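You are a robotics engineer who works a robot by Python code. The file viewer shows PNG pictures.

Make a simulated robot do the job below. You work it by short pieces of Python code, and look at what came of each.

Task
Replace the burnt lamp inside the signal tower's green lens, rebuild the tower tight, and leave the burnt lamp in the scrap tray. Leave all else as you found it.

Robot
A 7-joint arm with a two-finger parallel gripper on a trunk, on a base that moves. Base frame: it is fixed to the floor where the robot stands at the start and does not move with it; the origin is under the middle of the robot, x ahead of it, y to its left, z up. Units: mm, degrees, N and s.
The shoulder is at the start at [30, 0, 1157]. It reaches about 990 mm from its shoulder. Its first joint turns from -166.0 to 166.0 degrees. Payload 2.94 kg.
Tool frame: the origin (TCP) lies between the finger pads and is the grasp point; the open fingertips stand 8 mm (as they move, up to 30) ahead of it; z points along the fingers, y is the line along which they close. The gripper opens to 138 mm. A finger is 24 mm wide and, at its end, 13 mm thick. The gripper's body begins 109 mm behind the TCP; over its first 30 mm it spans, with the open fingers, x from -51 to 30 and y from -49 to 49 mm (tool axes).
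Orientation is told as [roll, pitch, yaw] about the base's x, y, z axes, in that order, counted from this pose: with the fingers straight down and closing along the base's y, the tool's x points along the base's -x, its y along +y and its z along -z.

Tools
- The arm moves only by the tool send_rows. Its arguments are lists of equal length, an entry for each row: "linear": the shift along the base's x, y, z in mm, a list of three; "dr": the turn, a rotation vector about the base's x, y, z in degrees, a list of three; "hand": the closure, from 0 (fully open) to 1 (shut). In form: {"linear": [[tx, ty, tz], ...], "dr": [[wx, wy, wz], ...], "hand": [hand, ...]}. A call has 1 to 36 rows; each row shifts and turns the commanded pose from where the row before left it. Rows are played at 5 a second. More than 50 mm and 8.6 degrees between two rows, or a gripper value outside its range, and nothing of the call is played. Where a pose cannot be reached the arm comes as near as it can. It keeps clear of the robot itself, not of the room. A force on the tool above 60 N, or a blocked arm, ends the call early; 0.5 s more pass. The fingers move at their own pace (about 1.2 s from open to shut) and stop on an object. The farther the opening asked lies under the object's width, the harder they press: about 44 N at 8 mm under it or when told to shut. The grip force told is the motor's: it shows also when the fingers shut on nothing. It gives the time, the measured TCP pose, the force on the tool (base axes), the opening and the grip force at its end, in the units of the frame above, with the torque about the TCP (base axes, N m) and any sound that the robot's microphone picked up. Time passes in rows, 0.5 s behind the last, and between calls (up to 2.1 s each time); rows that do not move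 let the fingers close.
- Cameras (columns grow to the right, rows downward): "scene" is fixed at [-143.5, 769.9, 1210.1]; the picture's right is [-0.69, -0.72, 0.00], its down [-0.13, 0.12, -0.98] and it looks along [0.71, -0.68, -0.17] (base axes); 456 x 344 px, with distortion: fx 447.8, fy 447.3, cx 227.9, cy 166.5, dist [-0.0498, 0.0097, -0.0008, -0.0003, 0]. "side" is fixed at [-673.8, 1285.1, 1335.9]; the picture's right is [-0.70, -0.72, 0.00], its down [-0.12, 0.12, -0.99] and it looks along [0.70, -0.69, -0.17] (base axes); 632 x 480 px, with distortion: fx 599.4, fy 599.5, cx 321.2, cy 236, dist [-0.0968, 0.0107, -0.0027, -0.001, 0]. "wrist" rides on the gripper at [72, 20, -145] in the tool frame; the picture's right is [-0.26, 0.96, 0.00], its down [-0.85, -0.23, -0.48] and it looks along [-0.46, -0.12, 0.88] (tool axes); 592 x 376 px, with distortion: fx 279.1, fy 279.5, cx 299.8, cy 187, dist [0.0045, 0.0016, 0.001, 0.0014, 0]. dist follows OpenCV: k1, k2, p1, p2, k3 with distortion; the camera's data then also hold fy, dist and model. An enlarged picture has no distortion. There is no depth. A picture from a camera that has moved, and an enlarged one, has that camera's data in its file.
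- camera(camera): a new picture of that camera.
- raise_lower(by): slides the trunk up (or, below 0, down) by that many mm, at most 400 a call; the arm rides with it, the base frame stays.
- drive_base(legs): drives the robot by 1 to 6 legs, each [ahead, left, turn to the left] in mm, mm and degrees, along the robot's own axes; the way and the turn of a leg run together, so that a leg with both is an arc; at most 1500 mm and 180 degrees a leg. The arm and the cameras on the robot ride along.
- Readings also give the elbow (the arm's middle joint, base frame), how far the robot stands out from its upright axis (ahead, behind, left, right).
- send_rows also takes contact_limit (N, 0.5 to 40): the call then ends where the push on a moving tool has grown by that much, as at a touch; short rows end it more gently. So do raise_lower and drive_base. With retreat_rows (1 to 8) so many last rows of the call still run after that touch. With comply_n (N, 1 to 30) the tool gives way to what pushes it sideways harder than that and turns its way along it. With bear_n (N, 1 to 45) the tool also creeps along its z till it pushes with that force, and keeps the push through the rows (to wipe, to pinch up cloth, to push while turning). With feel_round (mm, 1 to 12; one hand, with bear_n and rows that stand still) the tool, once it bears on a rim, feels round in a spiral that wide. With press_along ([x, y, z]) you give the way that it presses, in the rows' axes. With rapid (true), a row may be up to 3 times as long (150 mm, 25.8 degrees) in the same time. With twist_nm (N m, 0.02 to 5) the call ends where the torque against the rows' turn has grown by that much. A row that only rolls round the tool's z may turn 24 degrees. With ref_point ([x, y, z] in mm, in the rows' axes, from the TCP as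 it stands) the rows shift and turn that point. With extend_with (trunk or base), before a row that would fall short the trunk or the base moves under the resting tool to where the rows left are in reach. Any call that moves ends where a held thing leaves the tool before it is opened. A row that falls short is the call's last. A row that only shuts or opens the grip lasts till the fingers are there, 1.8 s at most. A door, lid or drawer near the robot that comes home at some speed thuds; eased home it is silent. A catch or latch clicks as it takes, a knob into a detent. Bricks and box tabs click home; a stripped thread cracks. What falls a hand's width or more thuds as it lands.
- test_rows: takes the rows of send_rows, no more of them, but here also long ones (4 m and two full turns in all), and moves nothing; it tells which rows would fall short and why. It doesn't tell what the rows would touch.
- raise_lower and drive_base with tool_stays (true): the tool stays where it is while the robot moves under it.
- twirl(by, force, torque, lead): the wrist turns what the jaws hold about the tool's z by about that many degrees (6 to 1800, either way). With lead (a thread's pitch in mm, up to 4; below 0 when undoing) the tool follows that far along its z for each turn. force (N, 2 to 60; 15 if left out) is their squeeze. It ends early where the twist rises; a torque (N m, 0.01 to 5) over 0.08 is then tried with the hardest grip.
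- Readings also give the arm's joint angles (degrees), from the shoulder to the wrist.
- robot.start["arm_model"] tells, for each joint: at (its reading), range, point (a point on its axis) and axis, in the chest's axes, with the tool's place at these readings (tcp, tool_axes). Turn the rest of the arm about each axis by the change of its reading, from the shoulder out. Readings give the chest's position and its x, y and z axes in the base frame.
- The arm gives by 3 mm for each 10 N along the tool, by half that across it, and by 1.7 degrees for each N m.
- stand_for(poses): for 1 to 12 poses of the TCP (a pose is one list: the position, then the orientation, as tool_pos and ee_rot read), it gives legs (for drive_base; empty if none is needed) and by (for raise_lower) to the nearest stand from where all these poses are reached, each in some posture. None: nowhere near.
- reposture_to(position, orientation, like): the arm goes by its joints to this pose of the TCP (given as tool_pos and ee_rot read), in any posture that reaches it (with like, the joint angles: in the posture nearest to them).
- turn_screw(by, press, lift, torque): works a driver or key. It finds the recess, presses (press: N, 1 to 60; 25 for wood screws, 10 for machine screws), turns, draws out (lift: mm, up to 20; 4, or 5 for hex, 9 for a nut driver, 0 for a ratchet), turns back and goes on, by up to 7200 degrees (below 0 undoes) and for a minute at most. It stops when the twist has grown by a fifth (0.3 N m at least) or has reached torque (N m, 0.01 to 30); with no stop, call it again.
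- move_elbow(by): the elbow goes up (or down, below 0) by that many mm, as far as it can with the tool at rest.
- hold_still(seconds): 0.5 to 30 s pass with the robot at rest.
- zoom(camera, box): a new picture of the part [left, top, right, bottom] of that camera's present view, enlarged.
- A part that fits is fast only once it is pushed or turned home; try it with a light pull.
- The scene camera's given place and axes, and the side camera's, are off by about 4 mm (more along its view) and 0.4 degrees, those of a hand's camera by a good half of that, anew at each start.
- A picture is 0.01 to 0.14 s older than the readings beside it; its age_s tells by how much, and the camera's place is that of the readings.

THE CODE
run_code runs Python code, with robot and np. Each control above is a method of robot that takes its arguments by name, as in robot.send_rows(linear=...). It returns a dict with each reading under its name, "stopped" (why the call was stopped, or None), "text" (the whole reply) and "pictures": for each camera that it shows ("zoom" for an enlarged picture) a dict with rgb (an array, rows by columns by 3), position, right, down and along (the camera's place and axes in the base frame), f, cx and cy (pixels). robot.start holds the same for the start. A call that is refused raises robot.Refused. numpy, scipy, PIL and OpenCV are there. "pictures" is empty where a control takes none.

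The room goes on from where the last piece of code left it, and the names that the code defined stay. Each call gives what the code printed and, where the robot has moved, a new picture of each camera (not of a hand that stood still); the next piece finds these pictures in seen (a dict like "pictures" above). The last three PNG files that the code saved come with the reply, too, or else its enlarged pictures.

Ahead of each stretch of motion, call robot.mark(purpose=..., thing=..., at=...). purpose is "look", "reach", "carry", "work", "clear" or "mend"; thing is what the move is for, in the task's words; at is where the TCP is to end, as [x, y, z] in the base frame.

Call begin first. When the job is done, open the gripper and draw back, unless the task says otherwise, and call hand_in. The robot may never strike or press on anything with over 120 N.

Request:
begin()

```text
The code runs in /workdir/runs/start0.
time_s: 0.0
tool_pos: [440.1, -164.9, 1250.6]
ee_rot: [0.0, 0.0, 0.0]
ft_force: [0.0, -0.1, -0.5]
torque: [-0.01, -0.01, -0.01]
grip_width: 137.7
finger_force: 0.0
joint angles: [14.7, 9.2, -8.4, 83.8, 1.3, 87.1, -23.1]
elbow: [118.8, -26.5, 1505.8]
trunk travel left (down, up): [-377.0, 76.0]
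robot x, y, heading: [-3.7, 1.7, -0.0]
stands out: [491.0, 283.0, 283.0, 283.0]
chest position: [-0.2, 0.6, 1156.2]
chest axes: [[1.0, 0.0, 0.0], [0.0, 1.0, 0.0], [0.0, 0.0, 1.0]]
at 0 s; pictures: scene, wrist, side
```

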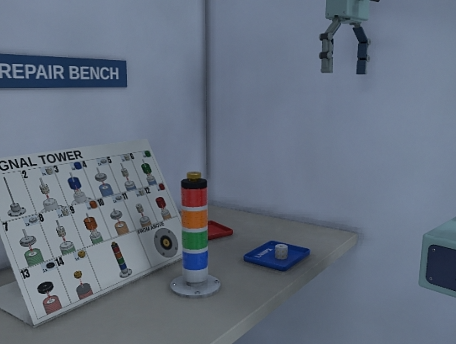

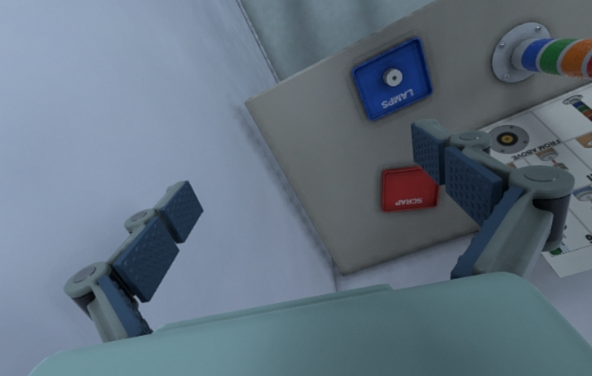

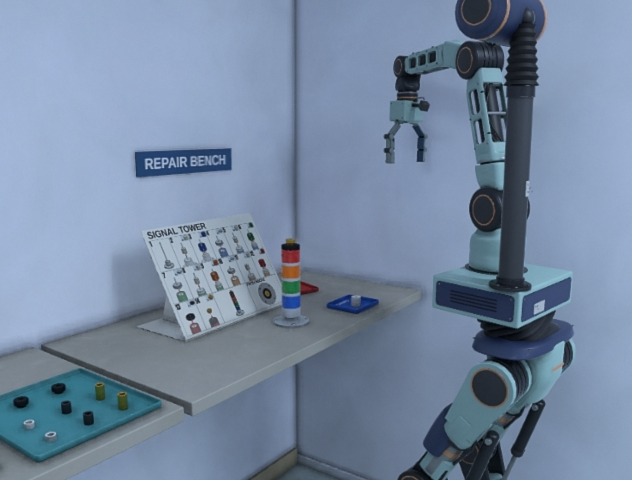

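```python
from PIL import Image
import cv2
def sv(p,name,s=1):
    im=Image.fromarray(np.asarray(p['rgb']).astype(np.uint8))
    if s!=1: im=im.resize((int(im.width*s),int(im.height*s)),Image.LANCZOS)
    im.save(name)
def zm(cam,box,name=None,s=1):
    r=robot.zoom(camera=cam,box=box)
    p=r['pictures']['zoom']
    if name: sv(p,name,s)
    return p
print(robot.start.keys())
print(robot.start['text'] if 'text' in robot.start else '')
print(robot.start['arm_model'])
a=zm('scene',[0,135,100,235],'a.png')
b=zm('scene',[90,135,190,235],'b.png')
c=zm('scene',[0,225,110,335],'c.png')
print(a['rgb'].shape,{k:v for k,v in a.items() if k!='rgb'})
```

```text
dict_keys(['stopped', 'text', 'time_s', 'tool_pos', 'ee_rot', 'ft_force', 'torque', 'grip_width', 'finger_force', 'joint angles', 'elbow', 'trunk travel left (down, up)', 'robot x, y, heading', 'stands out', 'chest position', 'chest axes', 'pictures', 'arm_model'])
time_s: 0.0
tool_pos: [440.1, -164.9, 1250.6]
ee_rot: [0.0, 0.0, 0.0]
ft_force: [0.0, -0.1, -0.5]
torque: [-0.01, -0.01, -0.01]
grip_width: 137.7
finger_force: 0.0
joint angles: [14.7, 9.2, -8.4, 83.8, 1.3, 87.1, -23.1]
elbow: [118.8, -26.5, 1505.8]
trunk travel left (down, up): [-377.0, 76.0]
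robot x, y, heading: [-3.7, 1.7, -0.0]
stands out: [491.0, 283.0, 283.0, 283.0]
chest position: [-0.2, 0.6, 1156.2]
chest axes: [[1.0, 0.0, 0.0], [0.0, 1.0, 0.0], [0.0, 0.0, 1.0]]
{'at': [14.7, 9.21, -8.42, 83.83, 1.34, 87.07, -23.08], 'range': [[-164.0, 164.0], [-84.0, 118.0], [-147.0, 147.0], [2.0, 147.0], [-164.0, 164.0], [-115.0, 115.0], [-172.0, 172.0]], 'point': [[30.0, 0.0, -140.0], [30.0, 0.0, 0.0], [46.7, -4.4, 106.6], [116.8, -27.9, 349.9], [221.6, -71.7, 378.3], [440.3, -164.9, 366.1], [440.2, -164.9, 296.1]], 'axis': [[0.0, 0.0, -1.0], [0.2537, 0.9673, 0.0], [0.1548, -0.0406, 0.9871], [0.3908, 0.9202, -0.0234], [0.9187, -0.3915, -0.0513], [0.392, 0.9199, 0.0], [-0.0001, 0.0, -1.0]], 'slides': [False, False, False, False, False, False, False], 'tcp': [440.2, -164.9, 94.1], 'tool_axes': [[-1.0, 0.0001, 0.0001], [0.0001, 1.0, 0.0], [-0.0001, 0.0, -1.0]]}
(347, 456, 3) {'position': array([-143.5,  769.9, 1210.1]), 'right': array([-0.6913, -0.7226,  0.    ]), 'down': array([-0.1264,  0.1209, -0.9846]), 'along': array([ 0.7115, -0.6806, -0.1749]), 'f': 1530.1, 'cx': 820.0, 'cy': 108.8, 'age_s': 0.018}
at 0 s; pictures: a.png, b.png, c.png
```

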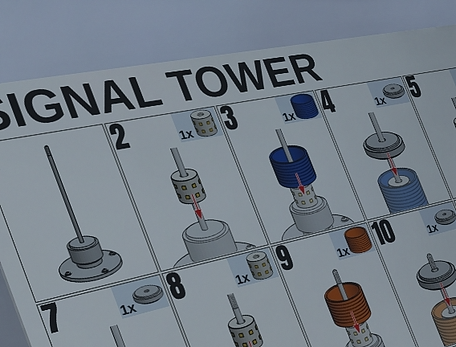

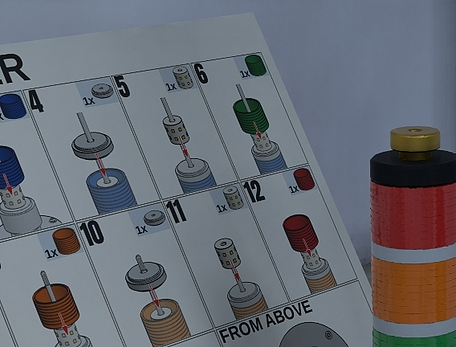

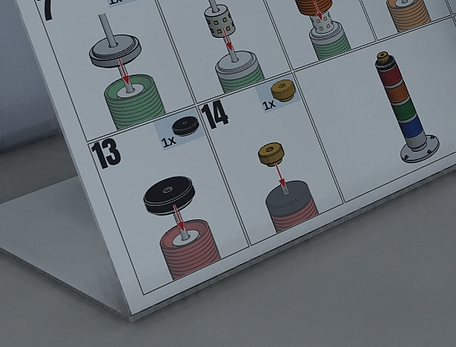

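```python
def mont(ps,name,s=1.5,cols=2):
    ims=[np.asarray(p['rgb']) for p in ps]
    h=max(i.shape[0] for i in ims); w=max(i.shape[1] for i in ims)
    rows=(len(ims)+cols-1)//cols
    M=np.zeros((rows*h,cols*w,3),np.uint8)
    for k,i in enumerate(ims):
        M[(k//cols)*h:(k//cols)*h+i.shape[0],(k%cols)*w:(k%cols)*w+i.shape[1]]=i
    M=np.clip(M.astype(float)*1.3,0,255).astype(np.uint8)
    im=Image.fromarray(M); im=im.resize((int(im.width*s),int(im.height*s)),Image.LANCZOS); im.save(name)
a=zm('scene',[160,165,236,222])
b=zm('scene',[160,205,236,262])
c=zm('scene',[160,245,236,302])
d=zm('scene',[240,225,316,282])
mont([a,b,c,d],'a.png')
e=zm('scene',[0,165,76,222]);f=zm('scene',[55,150,131,207]);g=zm('scene',[15,255,91,312]);h=zm('scene',[125,215,201,272])
mont([e,f,g,h],'b.png')
i=zm('wrist',[340,30,440,125]); j=zm('wrist',[485,15,592,95]); k=zm('wrist',[360,150,460,225]); l=zm('side',[0,360,170,470])
mont([i,j,k,l],'c.png',1.2)
```

```text
at 0 s; pictures: a.png, b.png, c.png
```

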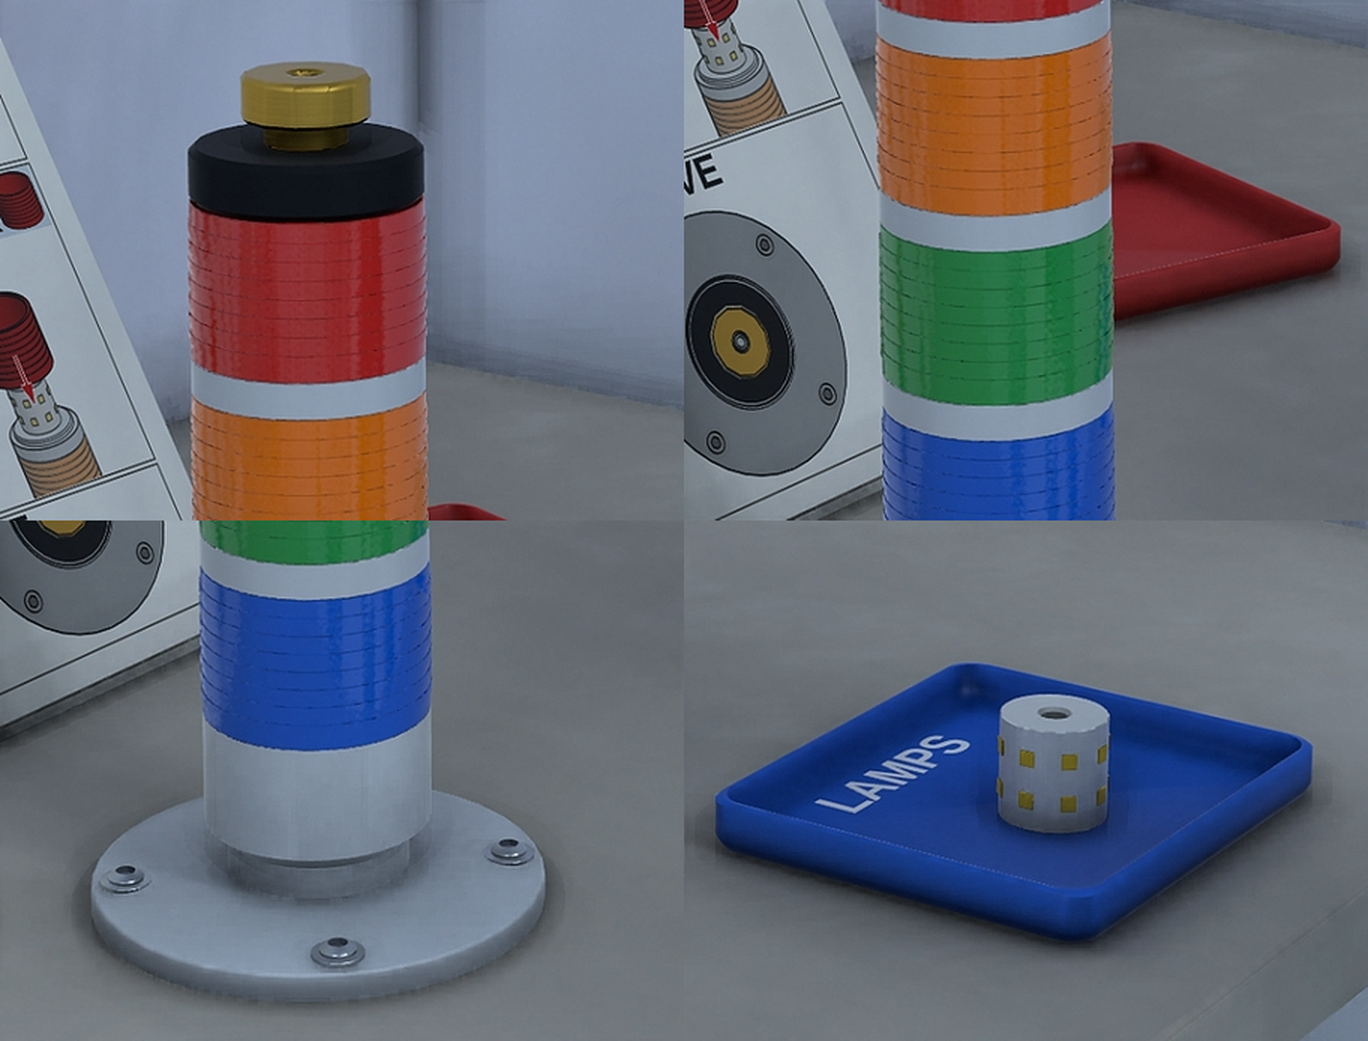

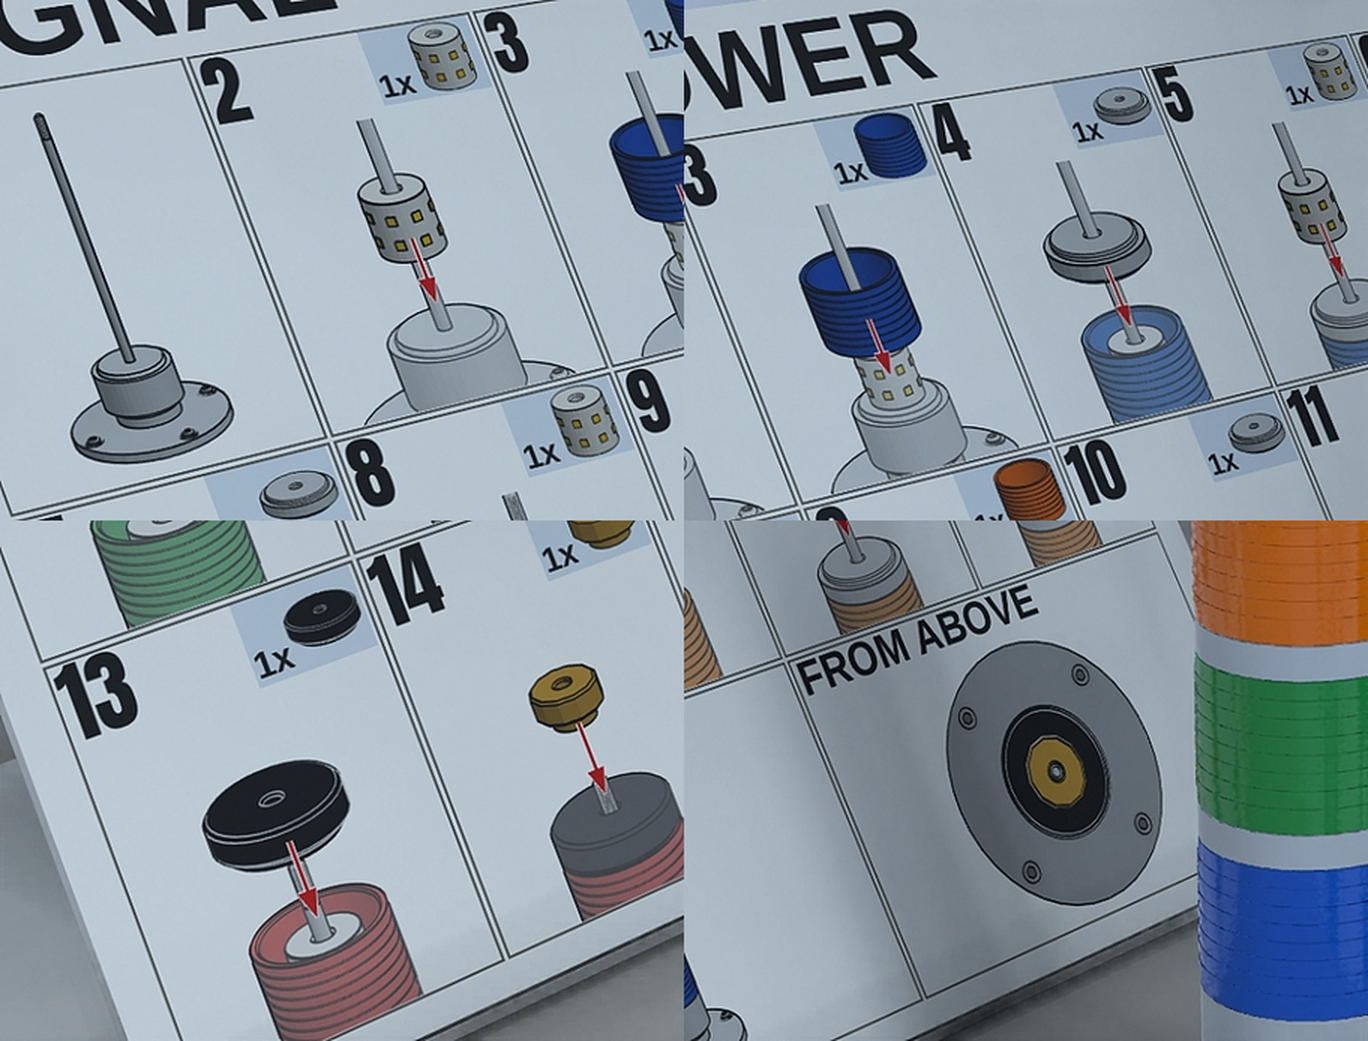

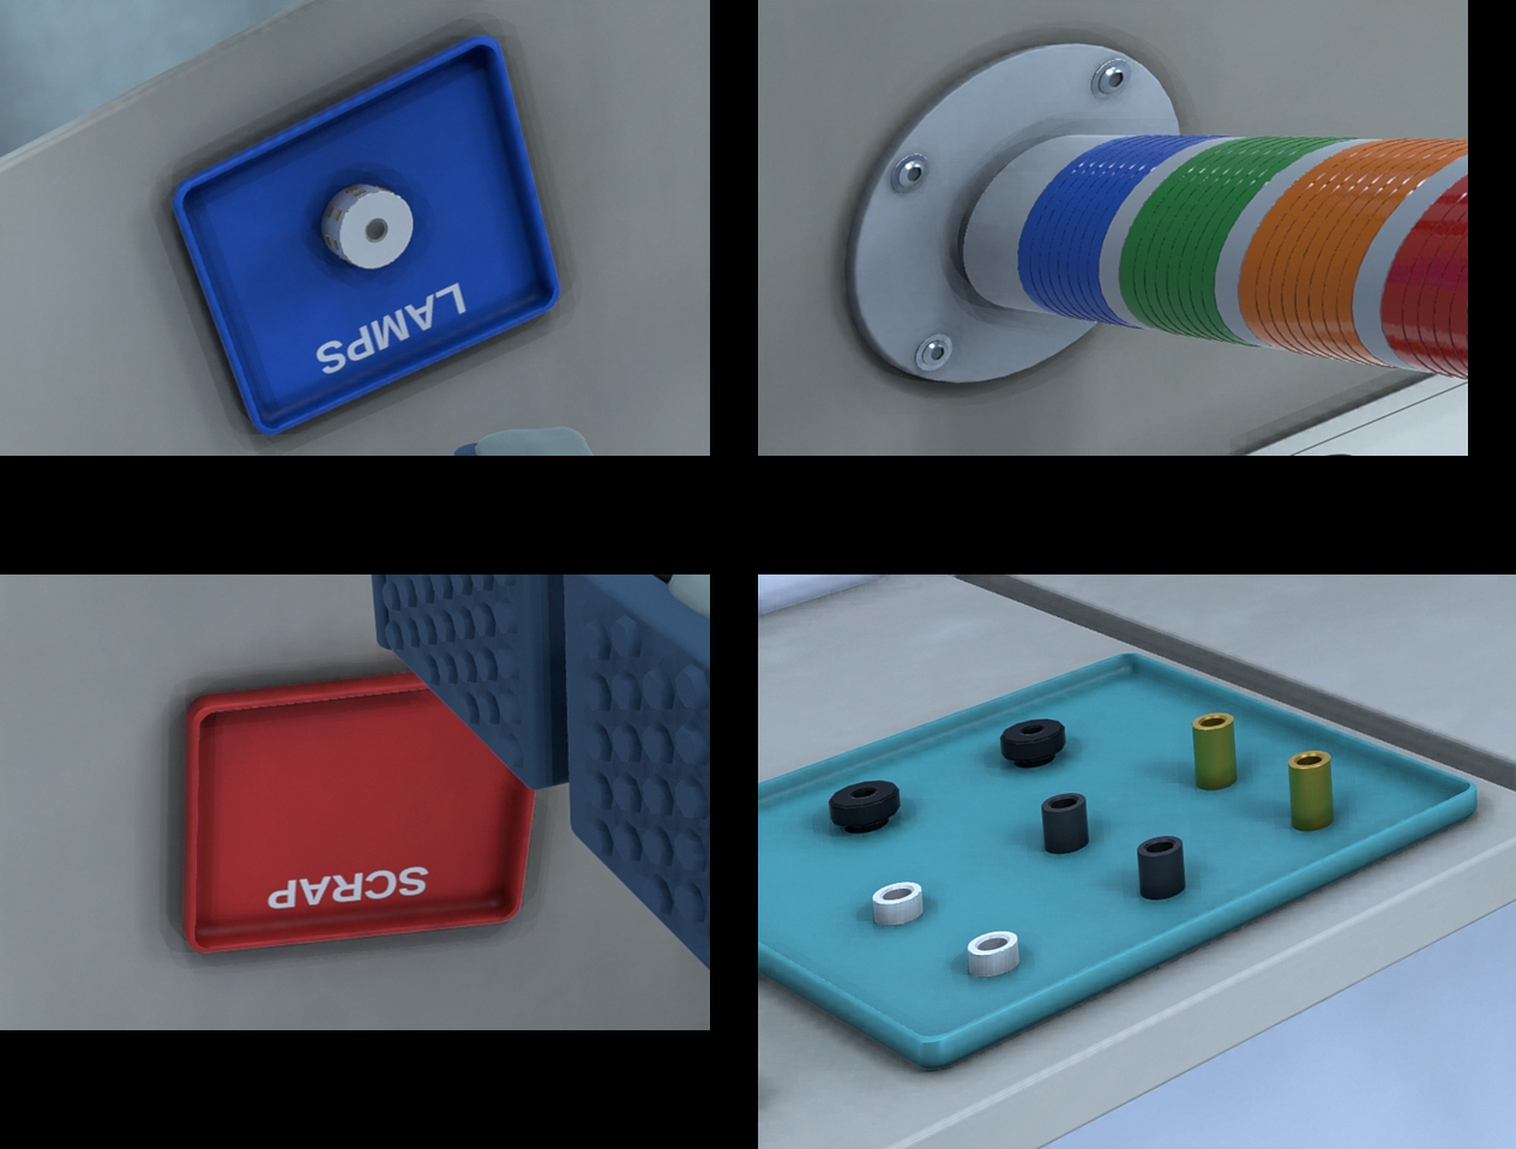

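```python
def ray(p,u,v):
    if 'dist' in p:
        K=np.array([[p['f'],0,p['cx']],[0,p.get('fy',p['f']),p['cy']],[0,0,1.]])
        x,y=cv2.undistortPoints(np.array([[[u,v]]],float),K,np.array(p['dist'],float))[0,0]
    else:
        x=(u-p['cx'])/p['f']; y=(v-p['cy'])/p.get('fy',p['f'])
    d=np.array(p['along'])+x*np.array(p['right'])+y*np.array(p['down'])
    return np.array(p['position'],float),d/np.linalg.norm(d)
def proj(p,X):
    X=np.atleast_2d(X)-np.array(p['position'])
    M=np.array([p['right'],p['down'],p['along']],float).T
    c=np.linalg.solve(M,X.T).T
    x=c[:,0]/c[:,2]; y=c[:,1]/c[:,2]
    if 'dist' in p:
        k1,k2,p1,p2,k3=p['dist']; r2=x*x+y*y; s=1+k1*r2+k2*r2*r2+k3*r2**3
        x,y=x*s+2*p1*x*y+p2*(r2+2*x*x), y*s+p1*(r2+2*y*y)+2*p2*x*y
    return np.stack([p['cx']+p['f']*x,p['cy']+p.get('fy',p['f'])*y],1)
def tri(rs):
    A=np.zeros((3,3));b=np.zeros(3)
    for o,d in rs:
        P=np.eye(3)-np.outer(d,d);A+=P;b+=P@o
    X=np.linalg.solve(A,b)
    return X,[float(np.linalg.norm(np.cross(X-o,d))) for o,d in rs]
def onz(p,u,v,z):
    o,d=ray(p,u,v); return o+d*(z-o[2])/d[2]
np.set_printoptions(precision=2,suppress=True)
S0=robot.start['pictures']
print({k:v for k,v in S0['wrist'].items() if k!='rgb'})
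# lamp top hole
print('lamp top',tri([ray(d,1053/1.5-456,714/1.5-347),ray(i,375/1.2,230/1.2)]))
# screws : scene c (offset row 347)
sc=[(125/1.5,873/1.5-347),(337/1.5,945/1.5-347),(508/1.5,846/1.5-347)]
print(i['rgb'].shape,j['rgb'].shape,l['rgb'].shape)
wj=[(1115/1.2-632,78/1.2),(912/1.2-632,172/1.2),(936/1.2-632,352/1.2)]
for s_ in sc:
    for w_ in wj:
        print(np.round(s_),np.round(w_),tri([ray(c,*s_),ray(j,*w_)]))
sv(S0['scene'],'a.png',3); sv(S0['side'],'b.png',2); sv(S0['wrist'],'c.png',2)
```

```text
{'position': array([ 368.2, -144.5, 1395.1]), 'right': array([0.26, 0.96, 0.  ]), 'down': array([ 0.85, -0.23,  0.48]), 'along': array([ 0.46, -0.12, -0.88]), 'f': 279.1, 'cx': 299.8, 'cy': 187.0, 'fy': 279.5, 'dist': array([0., 0., 0., 0., 0.]), 'model': 'radial', 'age_s': 0.048}
lamp top (array([479.27,   4.76, 849.73]), [0.057458449943707184, 0.05745844994394278])
(380, 592, 3) (380, 592, 3) (479, 632, 3)
[ 83. 235.] [297.  65.] (array([486.16, 282.32, 830.61]), [23.173726949689467, 23.173726949689417])
[ 83. 235.] [128. 143.] (array([512.12, 249.02, 805.32]), [36.05045792892718, 36.050457928927166])
[ 83. 235.] [148. 293.] (array([556.3 , 242.96, 800.75]), [11.539346650090195, 11.539346650090174])
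[225. 283.] [297.  65.] (array([469.01, 264.07, 827.25]), [0.08996978694358286, 0.08996978694369444])
[225. 283.] [128. 143.] (array([494.38, 230.36, 800.97]), [11.537865793054104, 11.537865793054245])
[225. 283.] [148. 293.] (array([535.51, 223.62, 798.76]), [13.508376715248698, 13.508376715248584])
[339. 217.] [297.  65.] (array([456.41, 238.31, 851.32]), [10.09706318714775, 10.09706318714779])
[339. 217.] [128. 143.] (array([480.05, 205.07, 827.25]), [0.20999969812998176, 0.2099996981299361])
[339. 217.] [148. 293.] (array([517.75, 197.81, 827.1 ]), [23.82133980604099, 23.821339806040744])
at 0 s; pictures: a.png, b.png, c.png
```

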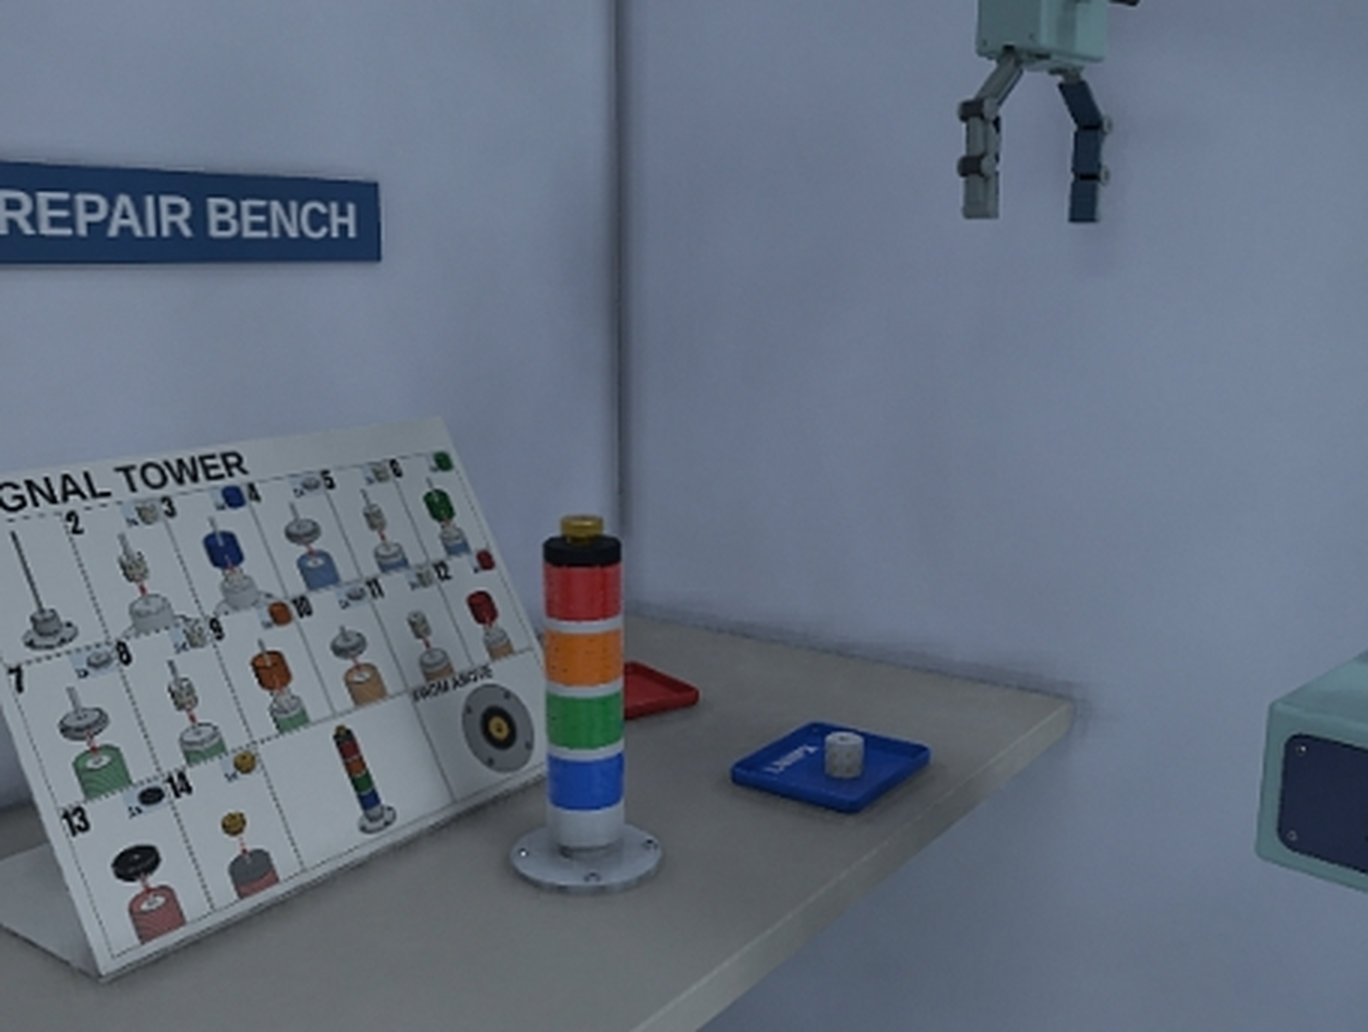

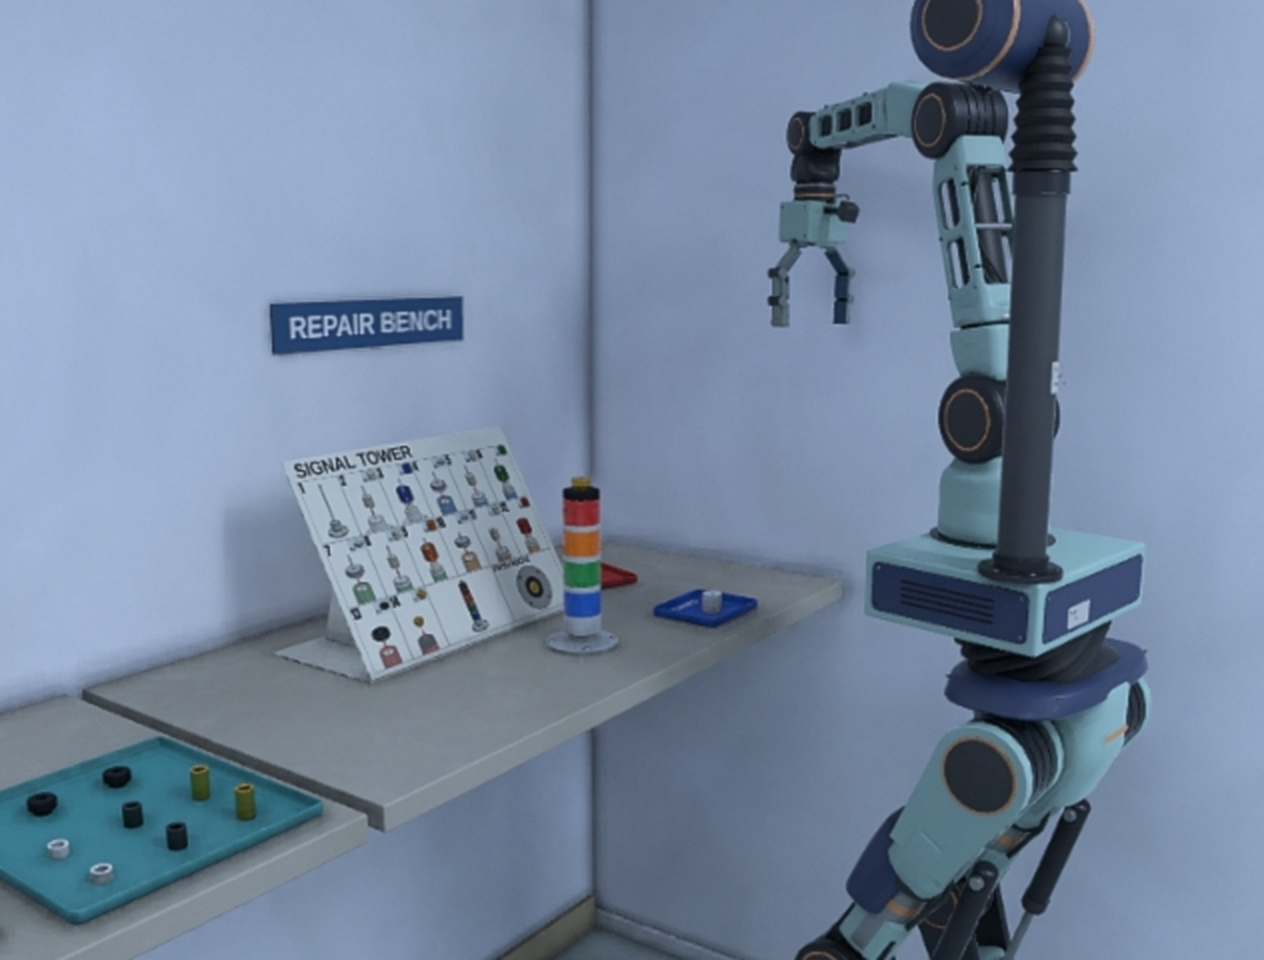

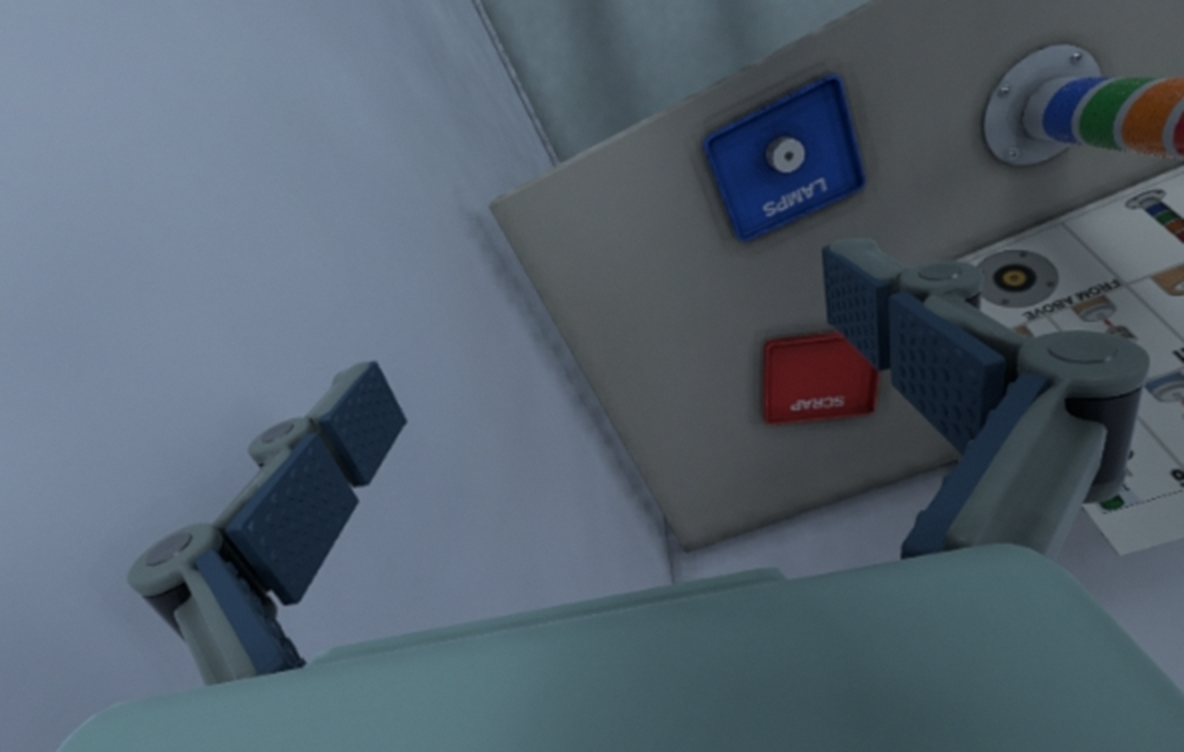

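```python
np.set_printoptions(precision=2,suppress=True)
P3=onz(j,*wj[2],827.25); P4=onz(c,*sc[0],827.25)
P1=np.array([469.01,264.07,827.25]);P2=np.array([480.05,205.07,827.25])
print(P3,P4,(P1+P3)/2,(P2+P4)/2)
AX=((P1+P3)/2+(P2+P4)/2)[:2]/2
def vert(p,u,v,ax,r=0):
    # height where ray passes at radius r in front of axis
    o,d=ray(p,u,v); h=np.linalg.norm(d[:2]); dh=d[:2]/h
    s=(ax-o[:2])@dh; lat=dh[0]*(ax-o[:2])[1]-dh[1]*(ax-o[:2])[0]
    s-=np.sqrt(max(r*r-lat*lat,0))
    return round(float(o[2]+d[2]/h*s),1),round(float(lat),1)
print('nut top centre',vert(a,305/1.5,72/1.5,AX))
print('nut l/r',vert(a,241/1.5,95/1.5,AX),vert(a,371/1.5,95/1.5,AX))
print('nut neck l/r',vert(a,265/1.5,140/1.5,AX),vert(a,347/1.5,140/1.5,AX))
print('cap l/r',vert(a,188/1.5,170/1.5,AX),vert(a,425/1.5,170/1.5,AX))
print('red l/r',vert(a,189/1.5,300/1.5,AX),vert(a,428/1.5,300/1.5,AX))
print('base l/r',vert(c,203/1.5,780/1.5-347,AX),vert(c,432/1.5,780/1.5-347,AX))
R=22.5
print('nut front top',vert(a,305/1.5,85/1.5,AX,12),'nut front bottom',vert(a,305/1.5,129/1.5,AX,12),'neck bottom',vert(a,305/1.5,151/1.5,AX,8))
for n,v in [('cap top',168),('cap bottom',220),('red bottom',383),('div bottom',419)]: print(n,vert(a,308/1.5,v/1.5,AX,R))
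for n,v in [('red bottom',22),('div bottom',58),('orange bottom',216),('div bottom',250),('green bottom',405),('div bottom',440)]: print(n,vert(b,995/1.5-456,v/1.5,AX,R))
for n,v in [('green bottom',565),('div bottom',599),('blue bottom',750),('base bottom',860)]: print(n,vert(c,316/1.5,v/1.5-347,AX,R))
print('plate bottom',vert(c,318/1.5,997/1.5-347,AX,50))
L=np.array([479.27,4.76])
print('lamp',vert(d,998/1.5-456,770/1.5-347,L),vert(d,1110/1.5-456,770/1.5-347,L),vert(d,1053/1.5-456,833/1.5-347,L,12.5))
W=S0['wrist'];SC=S0['scene'];SD=S0['side']
print('table corner',tri([ray(W,491/2,206/2),ray(SC,1072/3,700/3)]))
for zt in [820]:
  print('wrist corners',[onz(W,u/2,v/2,zt) for u,v in [(491,206),(865,2),(685,550),(950,462),(960,258),(1184,165)]])
  print('blue tray',[onz(W,u/2,v/2,zt+10) for u,v in [(705,143),(836,74),(864,183),(742,241)]])
  print('red tray',[onz(W,u/2,v/2,zt+10) for u,v in [(765,340),(766,424),(874,412)]])
  print('side table',[onz(SD,u/2,v/2,zt) for u,v in [(384,812),(84,692),(842,582),(372,683),(277,655)]])
  print('chart scene',[onz(SC,u/3,v/3,zt) for u,v in [(103,980),(545,782)]])
```

```text
[538.69 216.35 827.25] [528.31 275.23 827.25] [503.85 240.21 827.25] [504.18 240.15 827.25]
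nut top centre (1050.1, 0.2)
nut l/r (1045.4, -13.3) (1045.0, 14.1)
nut neck l/r (1035.6, -8.4) (1035.3, 8.9)
cap l/r (1029.5, -24.7) (1028.7, 25.3)
red l/r (1001.2, -25.0) (1000.3, 25.8)
base l/r (847.2, -25.2) (845.5, 25.2)
nut front top (1049.6, 0.2) nut front bottom (1040.3, 0.0) neck bottom (1034.7, -0.0)
cap top (1034.2, 0.6)
cap bottom (1023.2, 0.4)
red bottom (988.4, -0.0)
div bottom (980.7, -0.2)
red bottom (988.5, 0.5)
div bottom (980.7, 0.4)
orange bottom (946.4, -0.0)
div bottom (938.9, -0.1)
green bottom (904.6, -0.6)
div bottom (896.8, -0.7)
green bottom (904.3, 0.3)
div bottom (896.7, 0.2)
blue bottom (862.7, -0.3)
base bottom (837.5, -0.6)
plate bottom (819.5, -0.6)
lamp (834.0, -13.7) (835.4, 14.9) (822.5, 0.7)
table corner (array([ 451.91, -281.79,  820.42]), [2.5547878967631488, 2.5547878967631488])
wrist corners [array([ 454.21, -280.66,  820.  ]), array([377.95,  89.41, 820.  ]), array([ 971.79, -183.34,  820.  ]), array([908.63, 171.93, 820.  ]), array([634.27, 175.69, 820.  ]), array([594.85, 379.2 , 820.  ])]
blue tray [array([451.3 , -63.83, 830.  ]), array([425.71,  58.39, 830.  ]), array([527.58,  78.35, 830.  ]), array([552.91, -43.7 , 830.  ])]
red tray [array([670.23, -35.15, 830.  ]), array([782.29, -48.17, 830.  ]), array([798.78,  77.9 , 830.  ])]
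side table [array([261.38, 718.67, 820.  ]), array([796.88, 814.92, 820.  ]), array([ 466.32, -290.84,  820.  ]), array([584.77, 530.71, 820.  ]), array([767.92, 565.89, 820.  ])]
chart scene [array([565.31, 536.25, 820.  ]), array([627.21, 178.66, 820.  ])]
at 0 s; pictures: none, as the robot has not moved
```

```python
g1=zm('scene',[295,0,395,80]); g2=zm('side',[360,85,460,170])
mont([g1,g2],'a.png',1.5)
T=np.array([440.1,-164.9,1250.6])
for p in (g1,g2):
    print(proj(p,[T,T+[0,69,-8],T+[0,-69,-8],T+[0,0,109]])*1.5)
print(robot.start['pictures']['wrist']['dist'].tolist())
```

```text
[[331.35 454.13]
 [223.26 472.14]
 [428.25 480.21]
 [345.12 145.21]]
[[446.29 646.59]
 [324.78 676.01]
 [560.5  662.15]
 [453.77 339.29]]
[0.0045, 0.0016, 0.001, 0.0014, 0.0]
at 0 s; pictures: a.png
```

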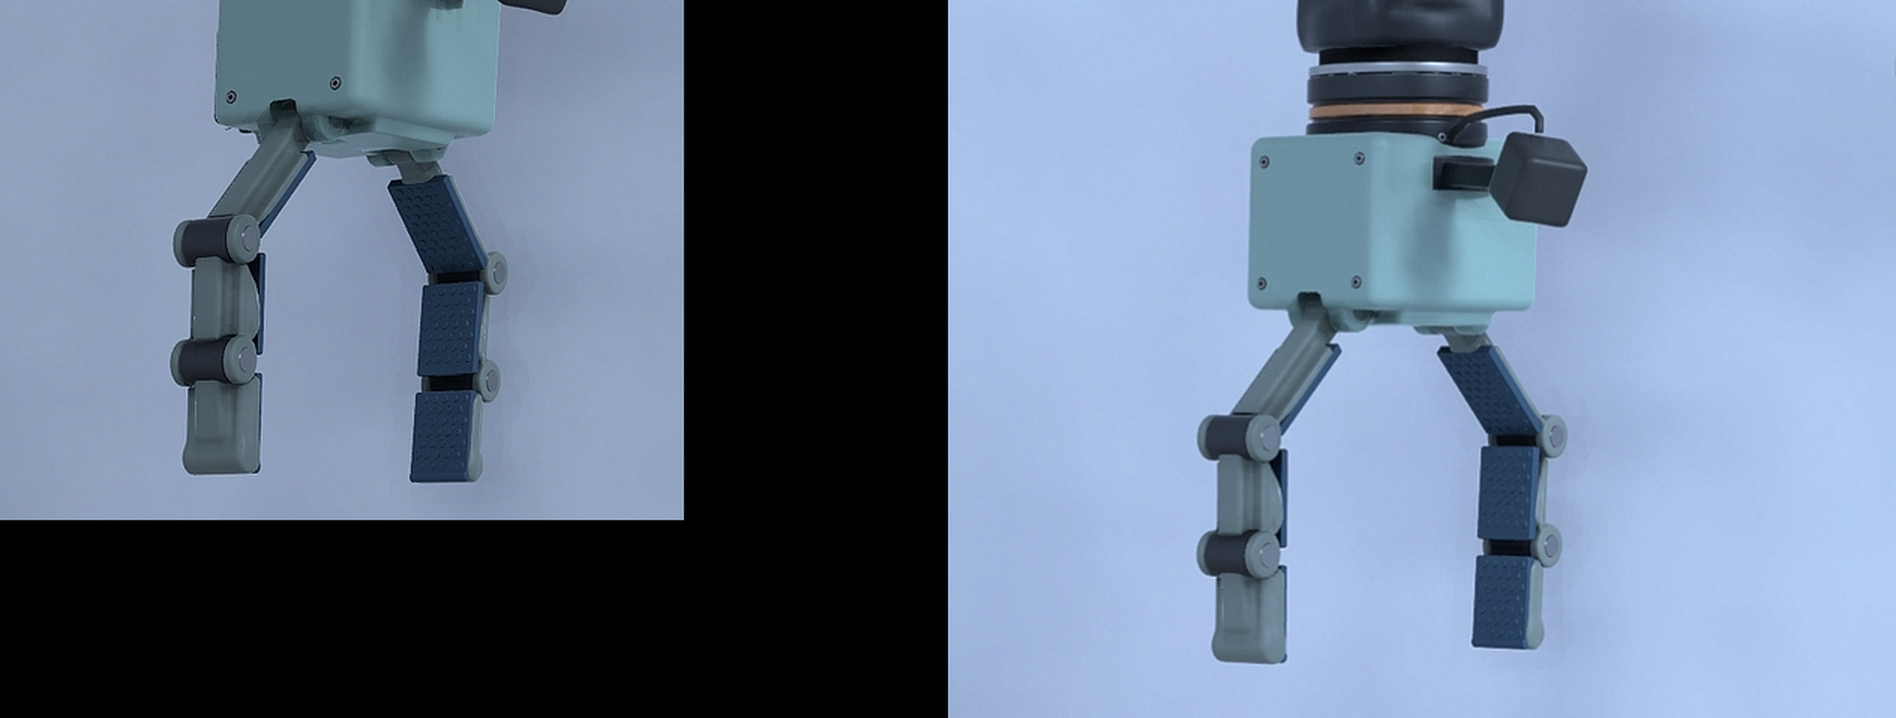

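```python
from scipy.spatial.transform import Rotation as Rot
ST={'r':robot.start,'hand':0.0}
def H(w): return float(np.clip(1-w/138.0,0,1))
def show(r):
    ST['r']=r
    print('t',r['time_s'],'pos',r['tool_pos'],'rot',r['ee_rot'],'F',r['ft_force'],'T',r['torque'],'w',r['grip_width'],'gf',r['finger_force'],'stopped',r['stopped'])
    ex=[l for l in r['text'].split('\n') if not l.startswith(('time_s','tool_pos','ee_rot','ft_force','torque:','grip_width','finger_force','joint angles','elbow','trunk travel','robot x','stands out','chest '))]
    if ex: print('   ',ex)
    return r
def pos(): return np.array(ST['r']['tool_pos'],float)
def path(pts,rad=30):
    pts=[np.array(p,float) for p in pts]; out=[pts[0]]
    for k in range(1,len(pts)-1):
        A,B,C=pts[k-1],pts[k],pts[k+1]
        rr=rad[k-1] if hasattr(rad,'__len__') else rad
        r1=min(rr,np.linalg.norm(B-A)*(0.95 if k==1 else .5)); r2=min(rr,np.linalg.norm(C-B)*(0.95 if k==len(pts)-2 else .5))
        s=B+(A-B)/np.linalg.norm(A-B)*r1; e=B+(C-B)/np.linalg.norm(C-B)*r2
        for t in np.linspace(0,1,15): out.append((1-t)**2*s+2*t*(1-t)*B+t*t*e)
    out.append(pts[-1]); return np.array(out)
def rows(pts,vmax=40,acc=10,rad=30):
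    P=path(pts,rad); s=np.r_[0,np.cumsum(np.linalg.norm(np.diff(P,axis=0),axis=1))]; Lh=s[-1]
    n=1
    while True:
        v=np.minimum(vmax,np.minimum((np.arange(n)+.5)*acc,(n-np.arange(n)-.5)*acc))
        if v.sum()>=Lh: break
        n+=1
    v=v*Lh/v.sum(); ss=np.r_[0,np.cumsum(v)]
    Q=np.stack([np.interp(ss,s,P[:,k]) for k in range(3)],1)
    return np.diff(Q,axis=0),ss[1:]/max(Lh,1e-9)
def go(wps,hand=None,hspan=(0,1),vmax=40,acc=10,rad=30,rot=None,start=None,**kw):
    p0=pos() if start is None else np.array(start,float)
    lin,fr=rows([p0]+list(wps),vmax,acc,rad)
    h0=ST['hand']; h1=h0 if hand is None else hand
    hs=h0+(h1-h0)*np.clip((fr-hspan[0])/(hspan[1]-hspan[0]),0,1)
    dr=np.zeros_like(lin)
    if rot is not None:
        R0=Rot.from_euler('xyz',ST['r']['ee_rot'],degrees=True); R1=Rot.from_euler('xyz',rot,degrees=True)
        rv=(R1*R0.inv()).as_rotvec(degrees=True); dr=np.diff(np.r_[0,fr])[:,None]*rv
    assert len(lin)<=36,len(lin)
    r=robot.send_rows(linear=lin.tolist(),dr=dr.tolist(),hand=[float(x) for x in hs],**kw)
    ST['hand']=h1
    return show(r)
def grip(h,n=1):
    r=robot.send_rows(linear=[[0,0,0]]*n,dr=[[0,0,0]]*n,hand=[h]*n); ST['hand']=h; return show(r)
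lin,fr=rows([pos(),[504,240,1160],[504,240,1100]],45,12,60)
print(robot.test_rows(linear=lin.tolist(),dr=[[0,0,0]]*len(lin),hand=[0.5]*len(lin))['text'])
print(robot.stand_for(poses=[[504,240,1250,0,0,0],[504,240,940,0,0,0],[500,380,860,0,0,0],[735,25,860,0,0,0],[479,5,860,0,0,0],[500,130,850,0,0,0]])['text'])
robot.mark(purpose='reach',thing='brass nut on top of the signal tower',at=[504,240,1068])
r=go([[504,240,1170],[504,240,1100]],hand=H(50),hspan=(0.1,0.8),vmax=45,acc=12,rad=60)
print(r['joint angles'])
```

```text
every row is in reach
legs: [[150.0, 0.0, 0.0]]
by: 0.0
t 3.4 pos [505.1, 239.8, 1098.8] rot [0.0, -0.1, -0.1] F [-0.2, -0.4, -0.7] T [0.03, -0.01, 0.01] w 50.1 gf 0.1 stopped None
    ["joints allow a turn about the tool's z of: [180.0, -240.0]"]
[-20.2, 26.8, 9.5, 84.1, -4.6, 69.4, 30.4]
at 3 s; pictures: scene, wrist, side
```

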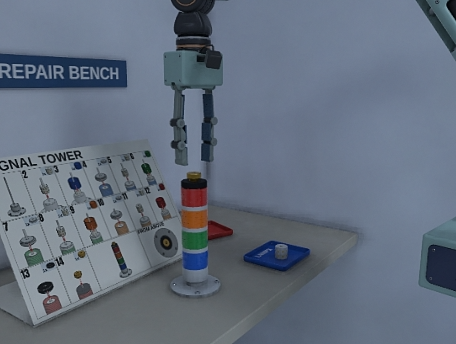

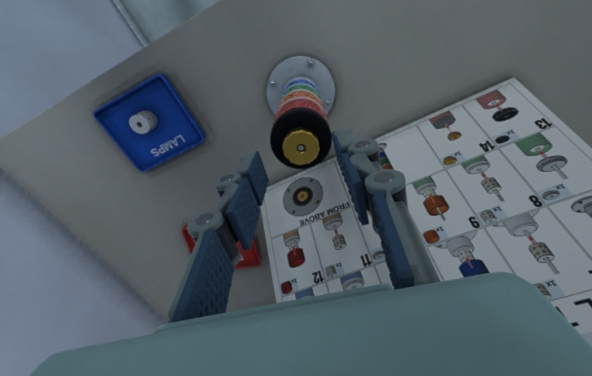

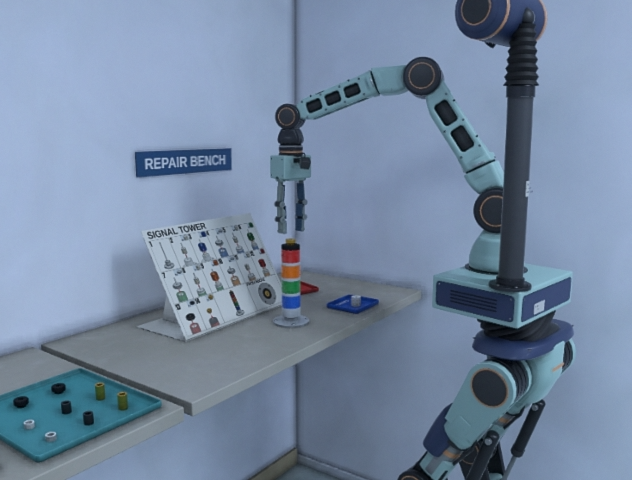

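```python
s1=zm('scene',[150,120,240,188]); s2=zm('scene',[140,70,250,153])
w1=zm('wrist',[220,100,380,200]); w2=zm('wrist',[251,115,351,178])
sv(s1,'a.png',3); sv(w1,'b.png',2.5); sv(s2,'c.png',3)
T=pos()
print(proj(s1,[T,T+[0,25,-30],T+[0,-25,-30],T+[-12,-25,-30],T+[12,-25,-30],[*AX,1050]])*3)
print(proj(w1,[T,T+[-12,25,-30],T+[12,25,-30],T+[-12,-25,-30],T+[12,-25,-30],[*AX,1050]])*2.5)
print(robot.test_rows(linear=[[735-T[0],25-T[1],0],[0,0,860-T[2]]],dr=[[0,0,0]]*2,hand=[.5]*2)['text'])
```

```text
[[656.77 415.74]
 [501.28 678.33]
 [812.54 632.01]
 [874.77 643.29]
 [751.53 620.96]
 [665.24 804.54]]
[[ 738.78  800.48]
 [1036.19  372.45]
 [1104.02  669.95]
 [ 365.13  546.37]
 [ 467.95  824.8 ]
 [ 740.3   500.33]]
would fall short: row 1, 2 (row 1: the arm is stretched; short by 35.0 mm and 0.0 degrees; another posture of the arm reaches the last pose; with extend_with the robot looks for a place from which the rows are in reach)
at 3 s; pictures: scene, wrist, side, a.png, b.png, c.png
```

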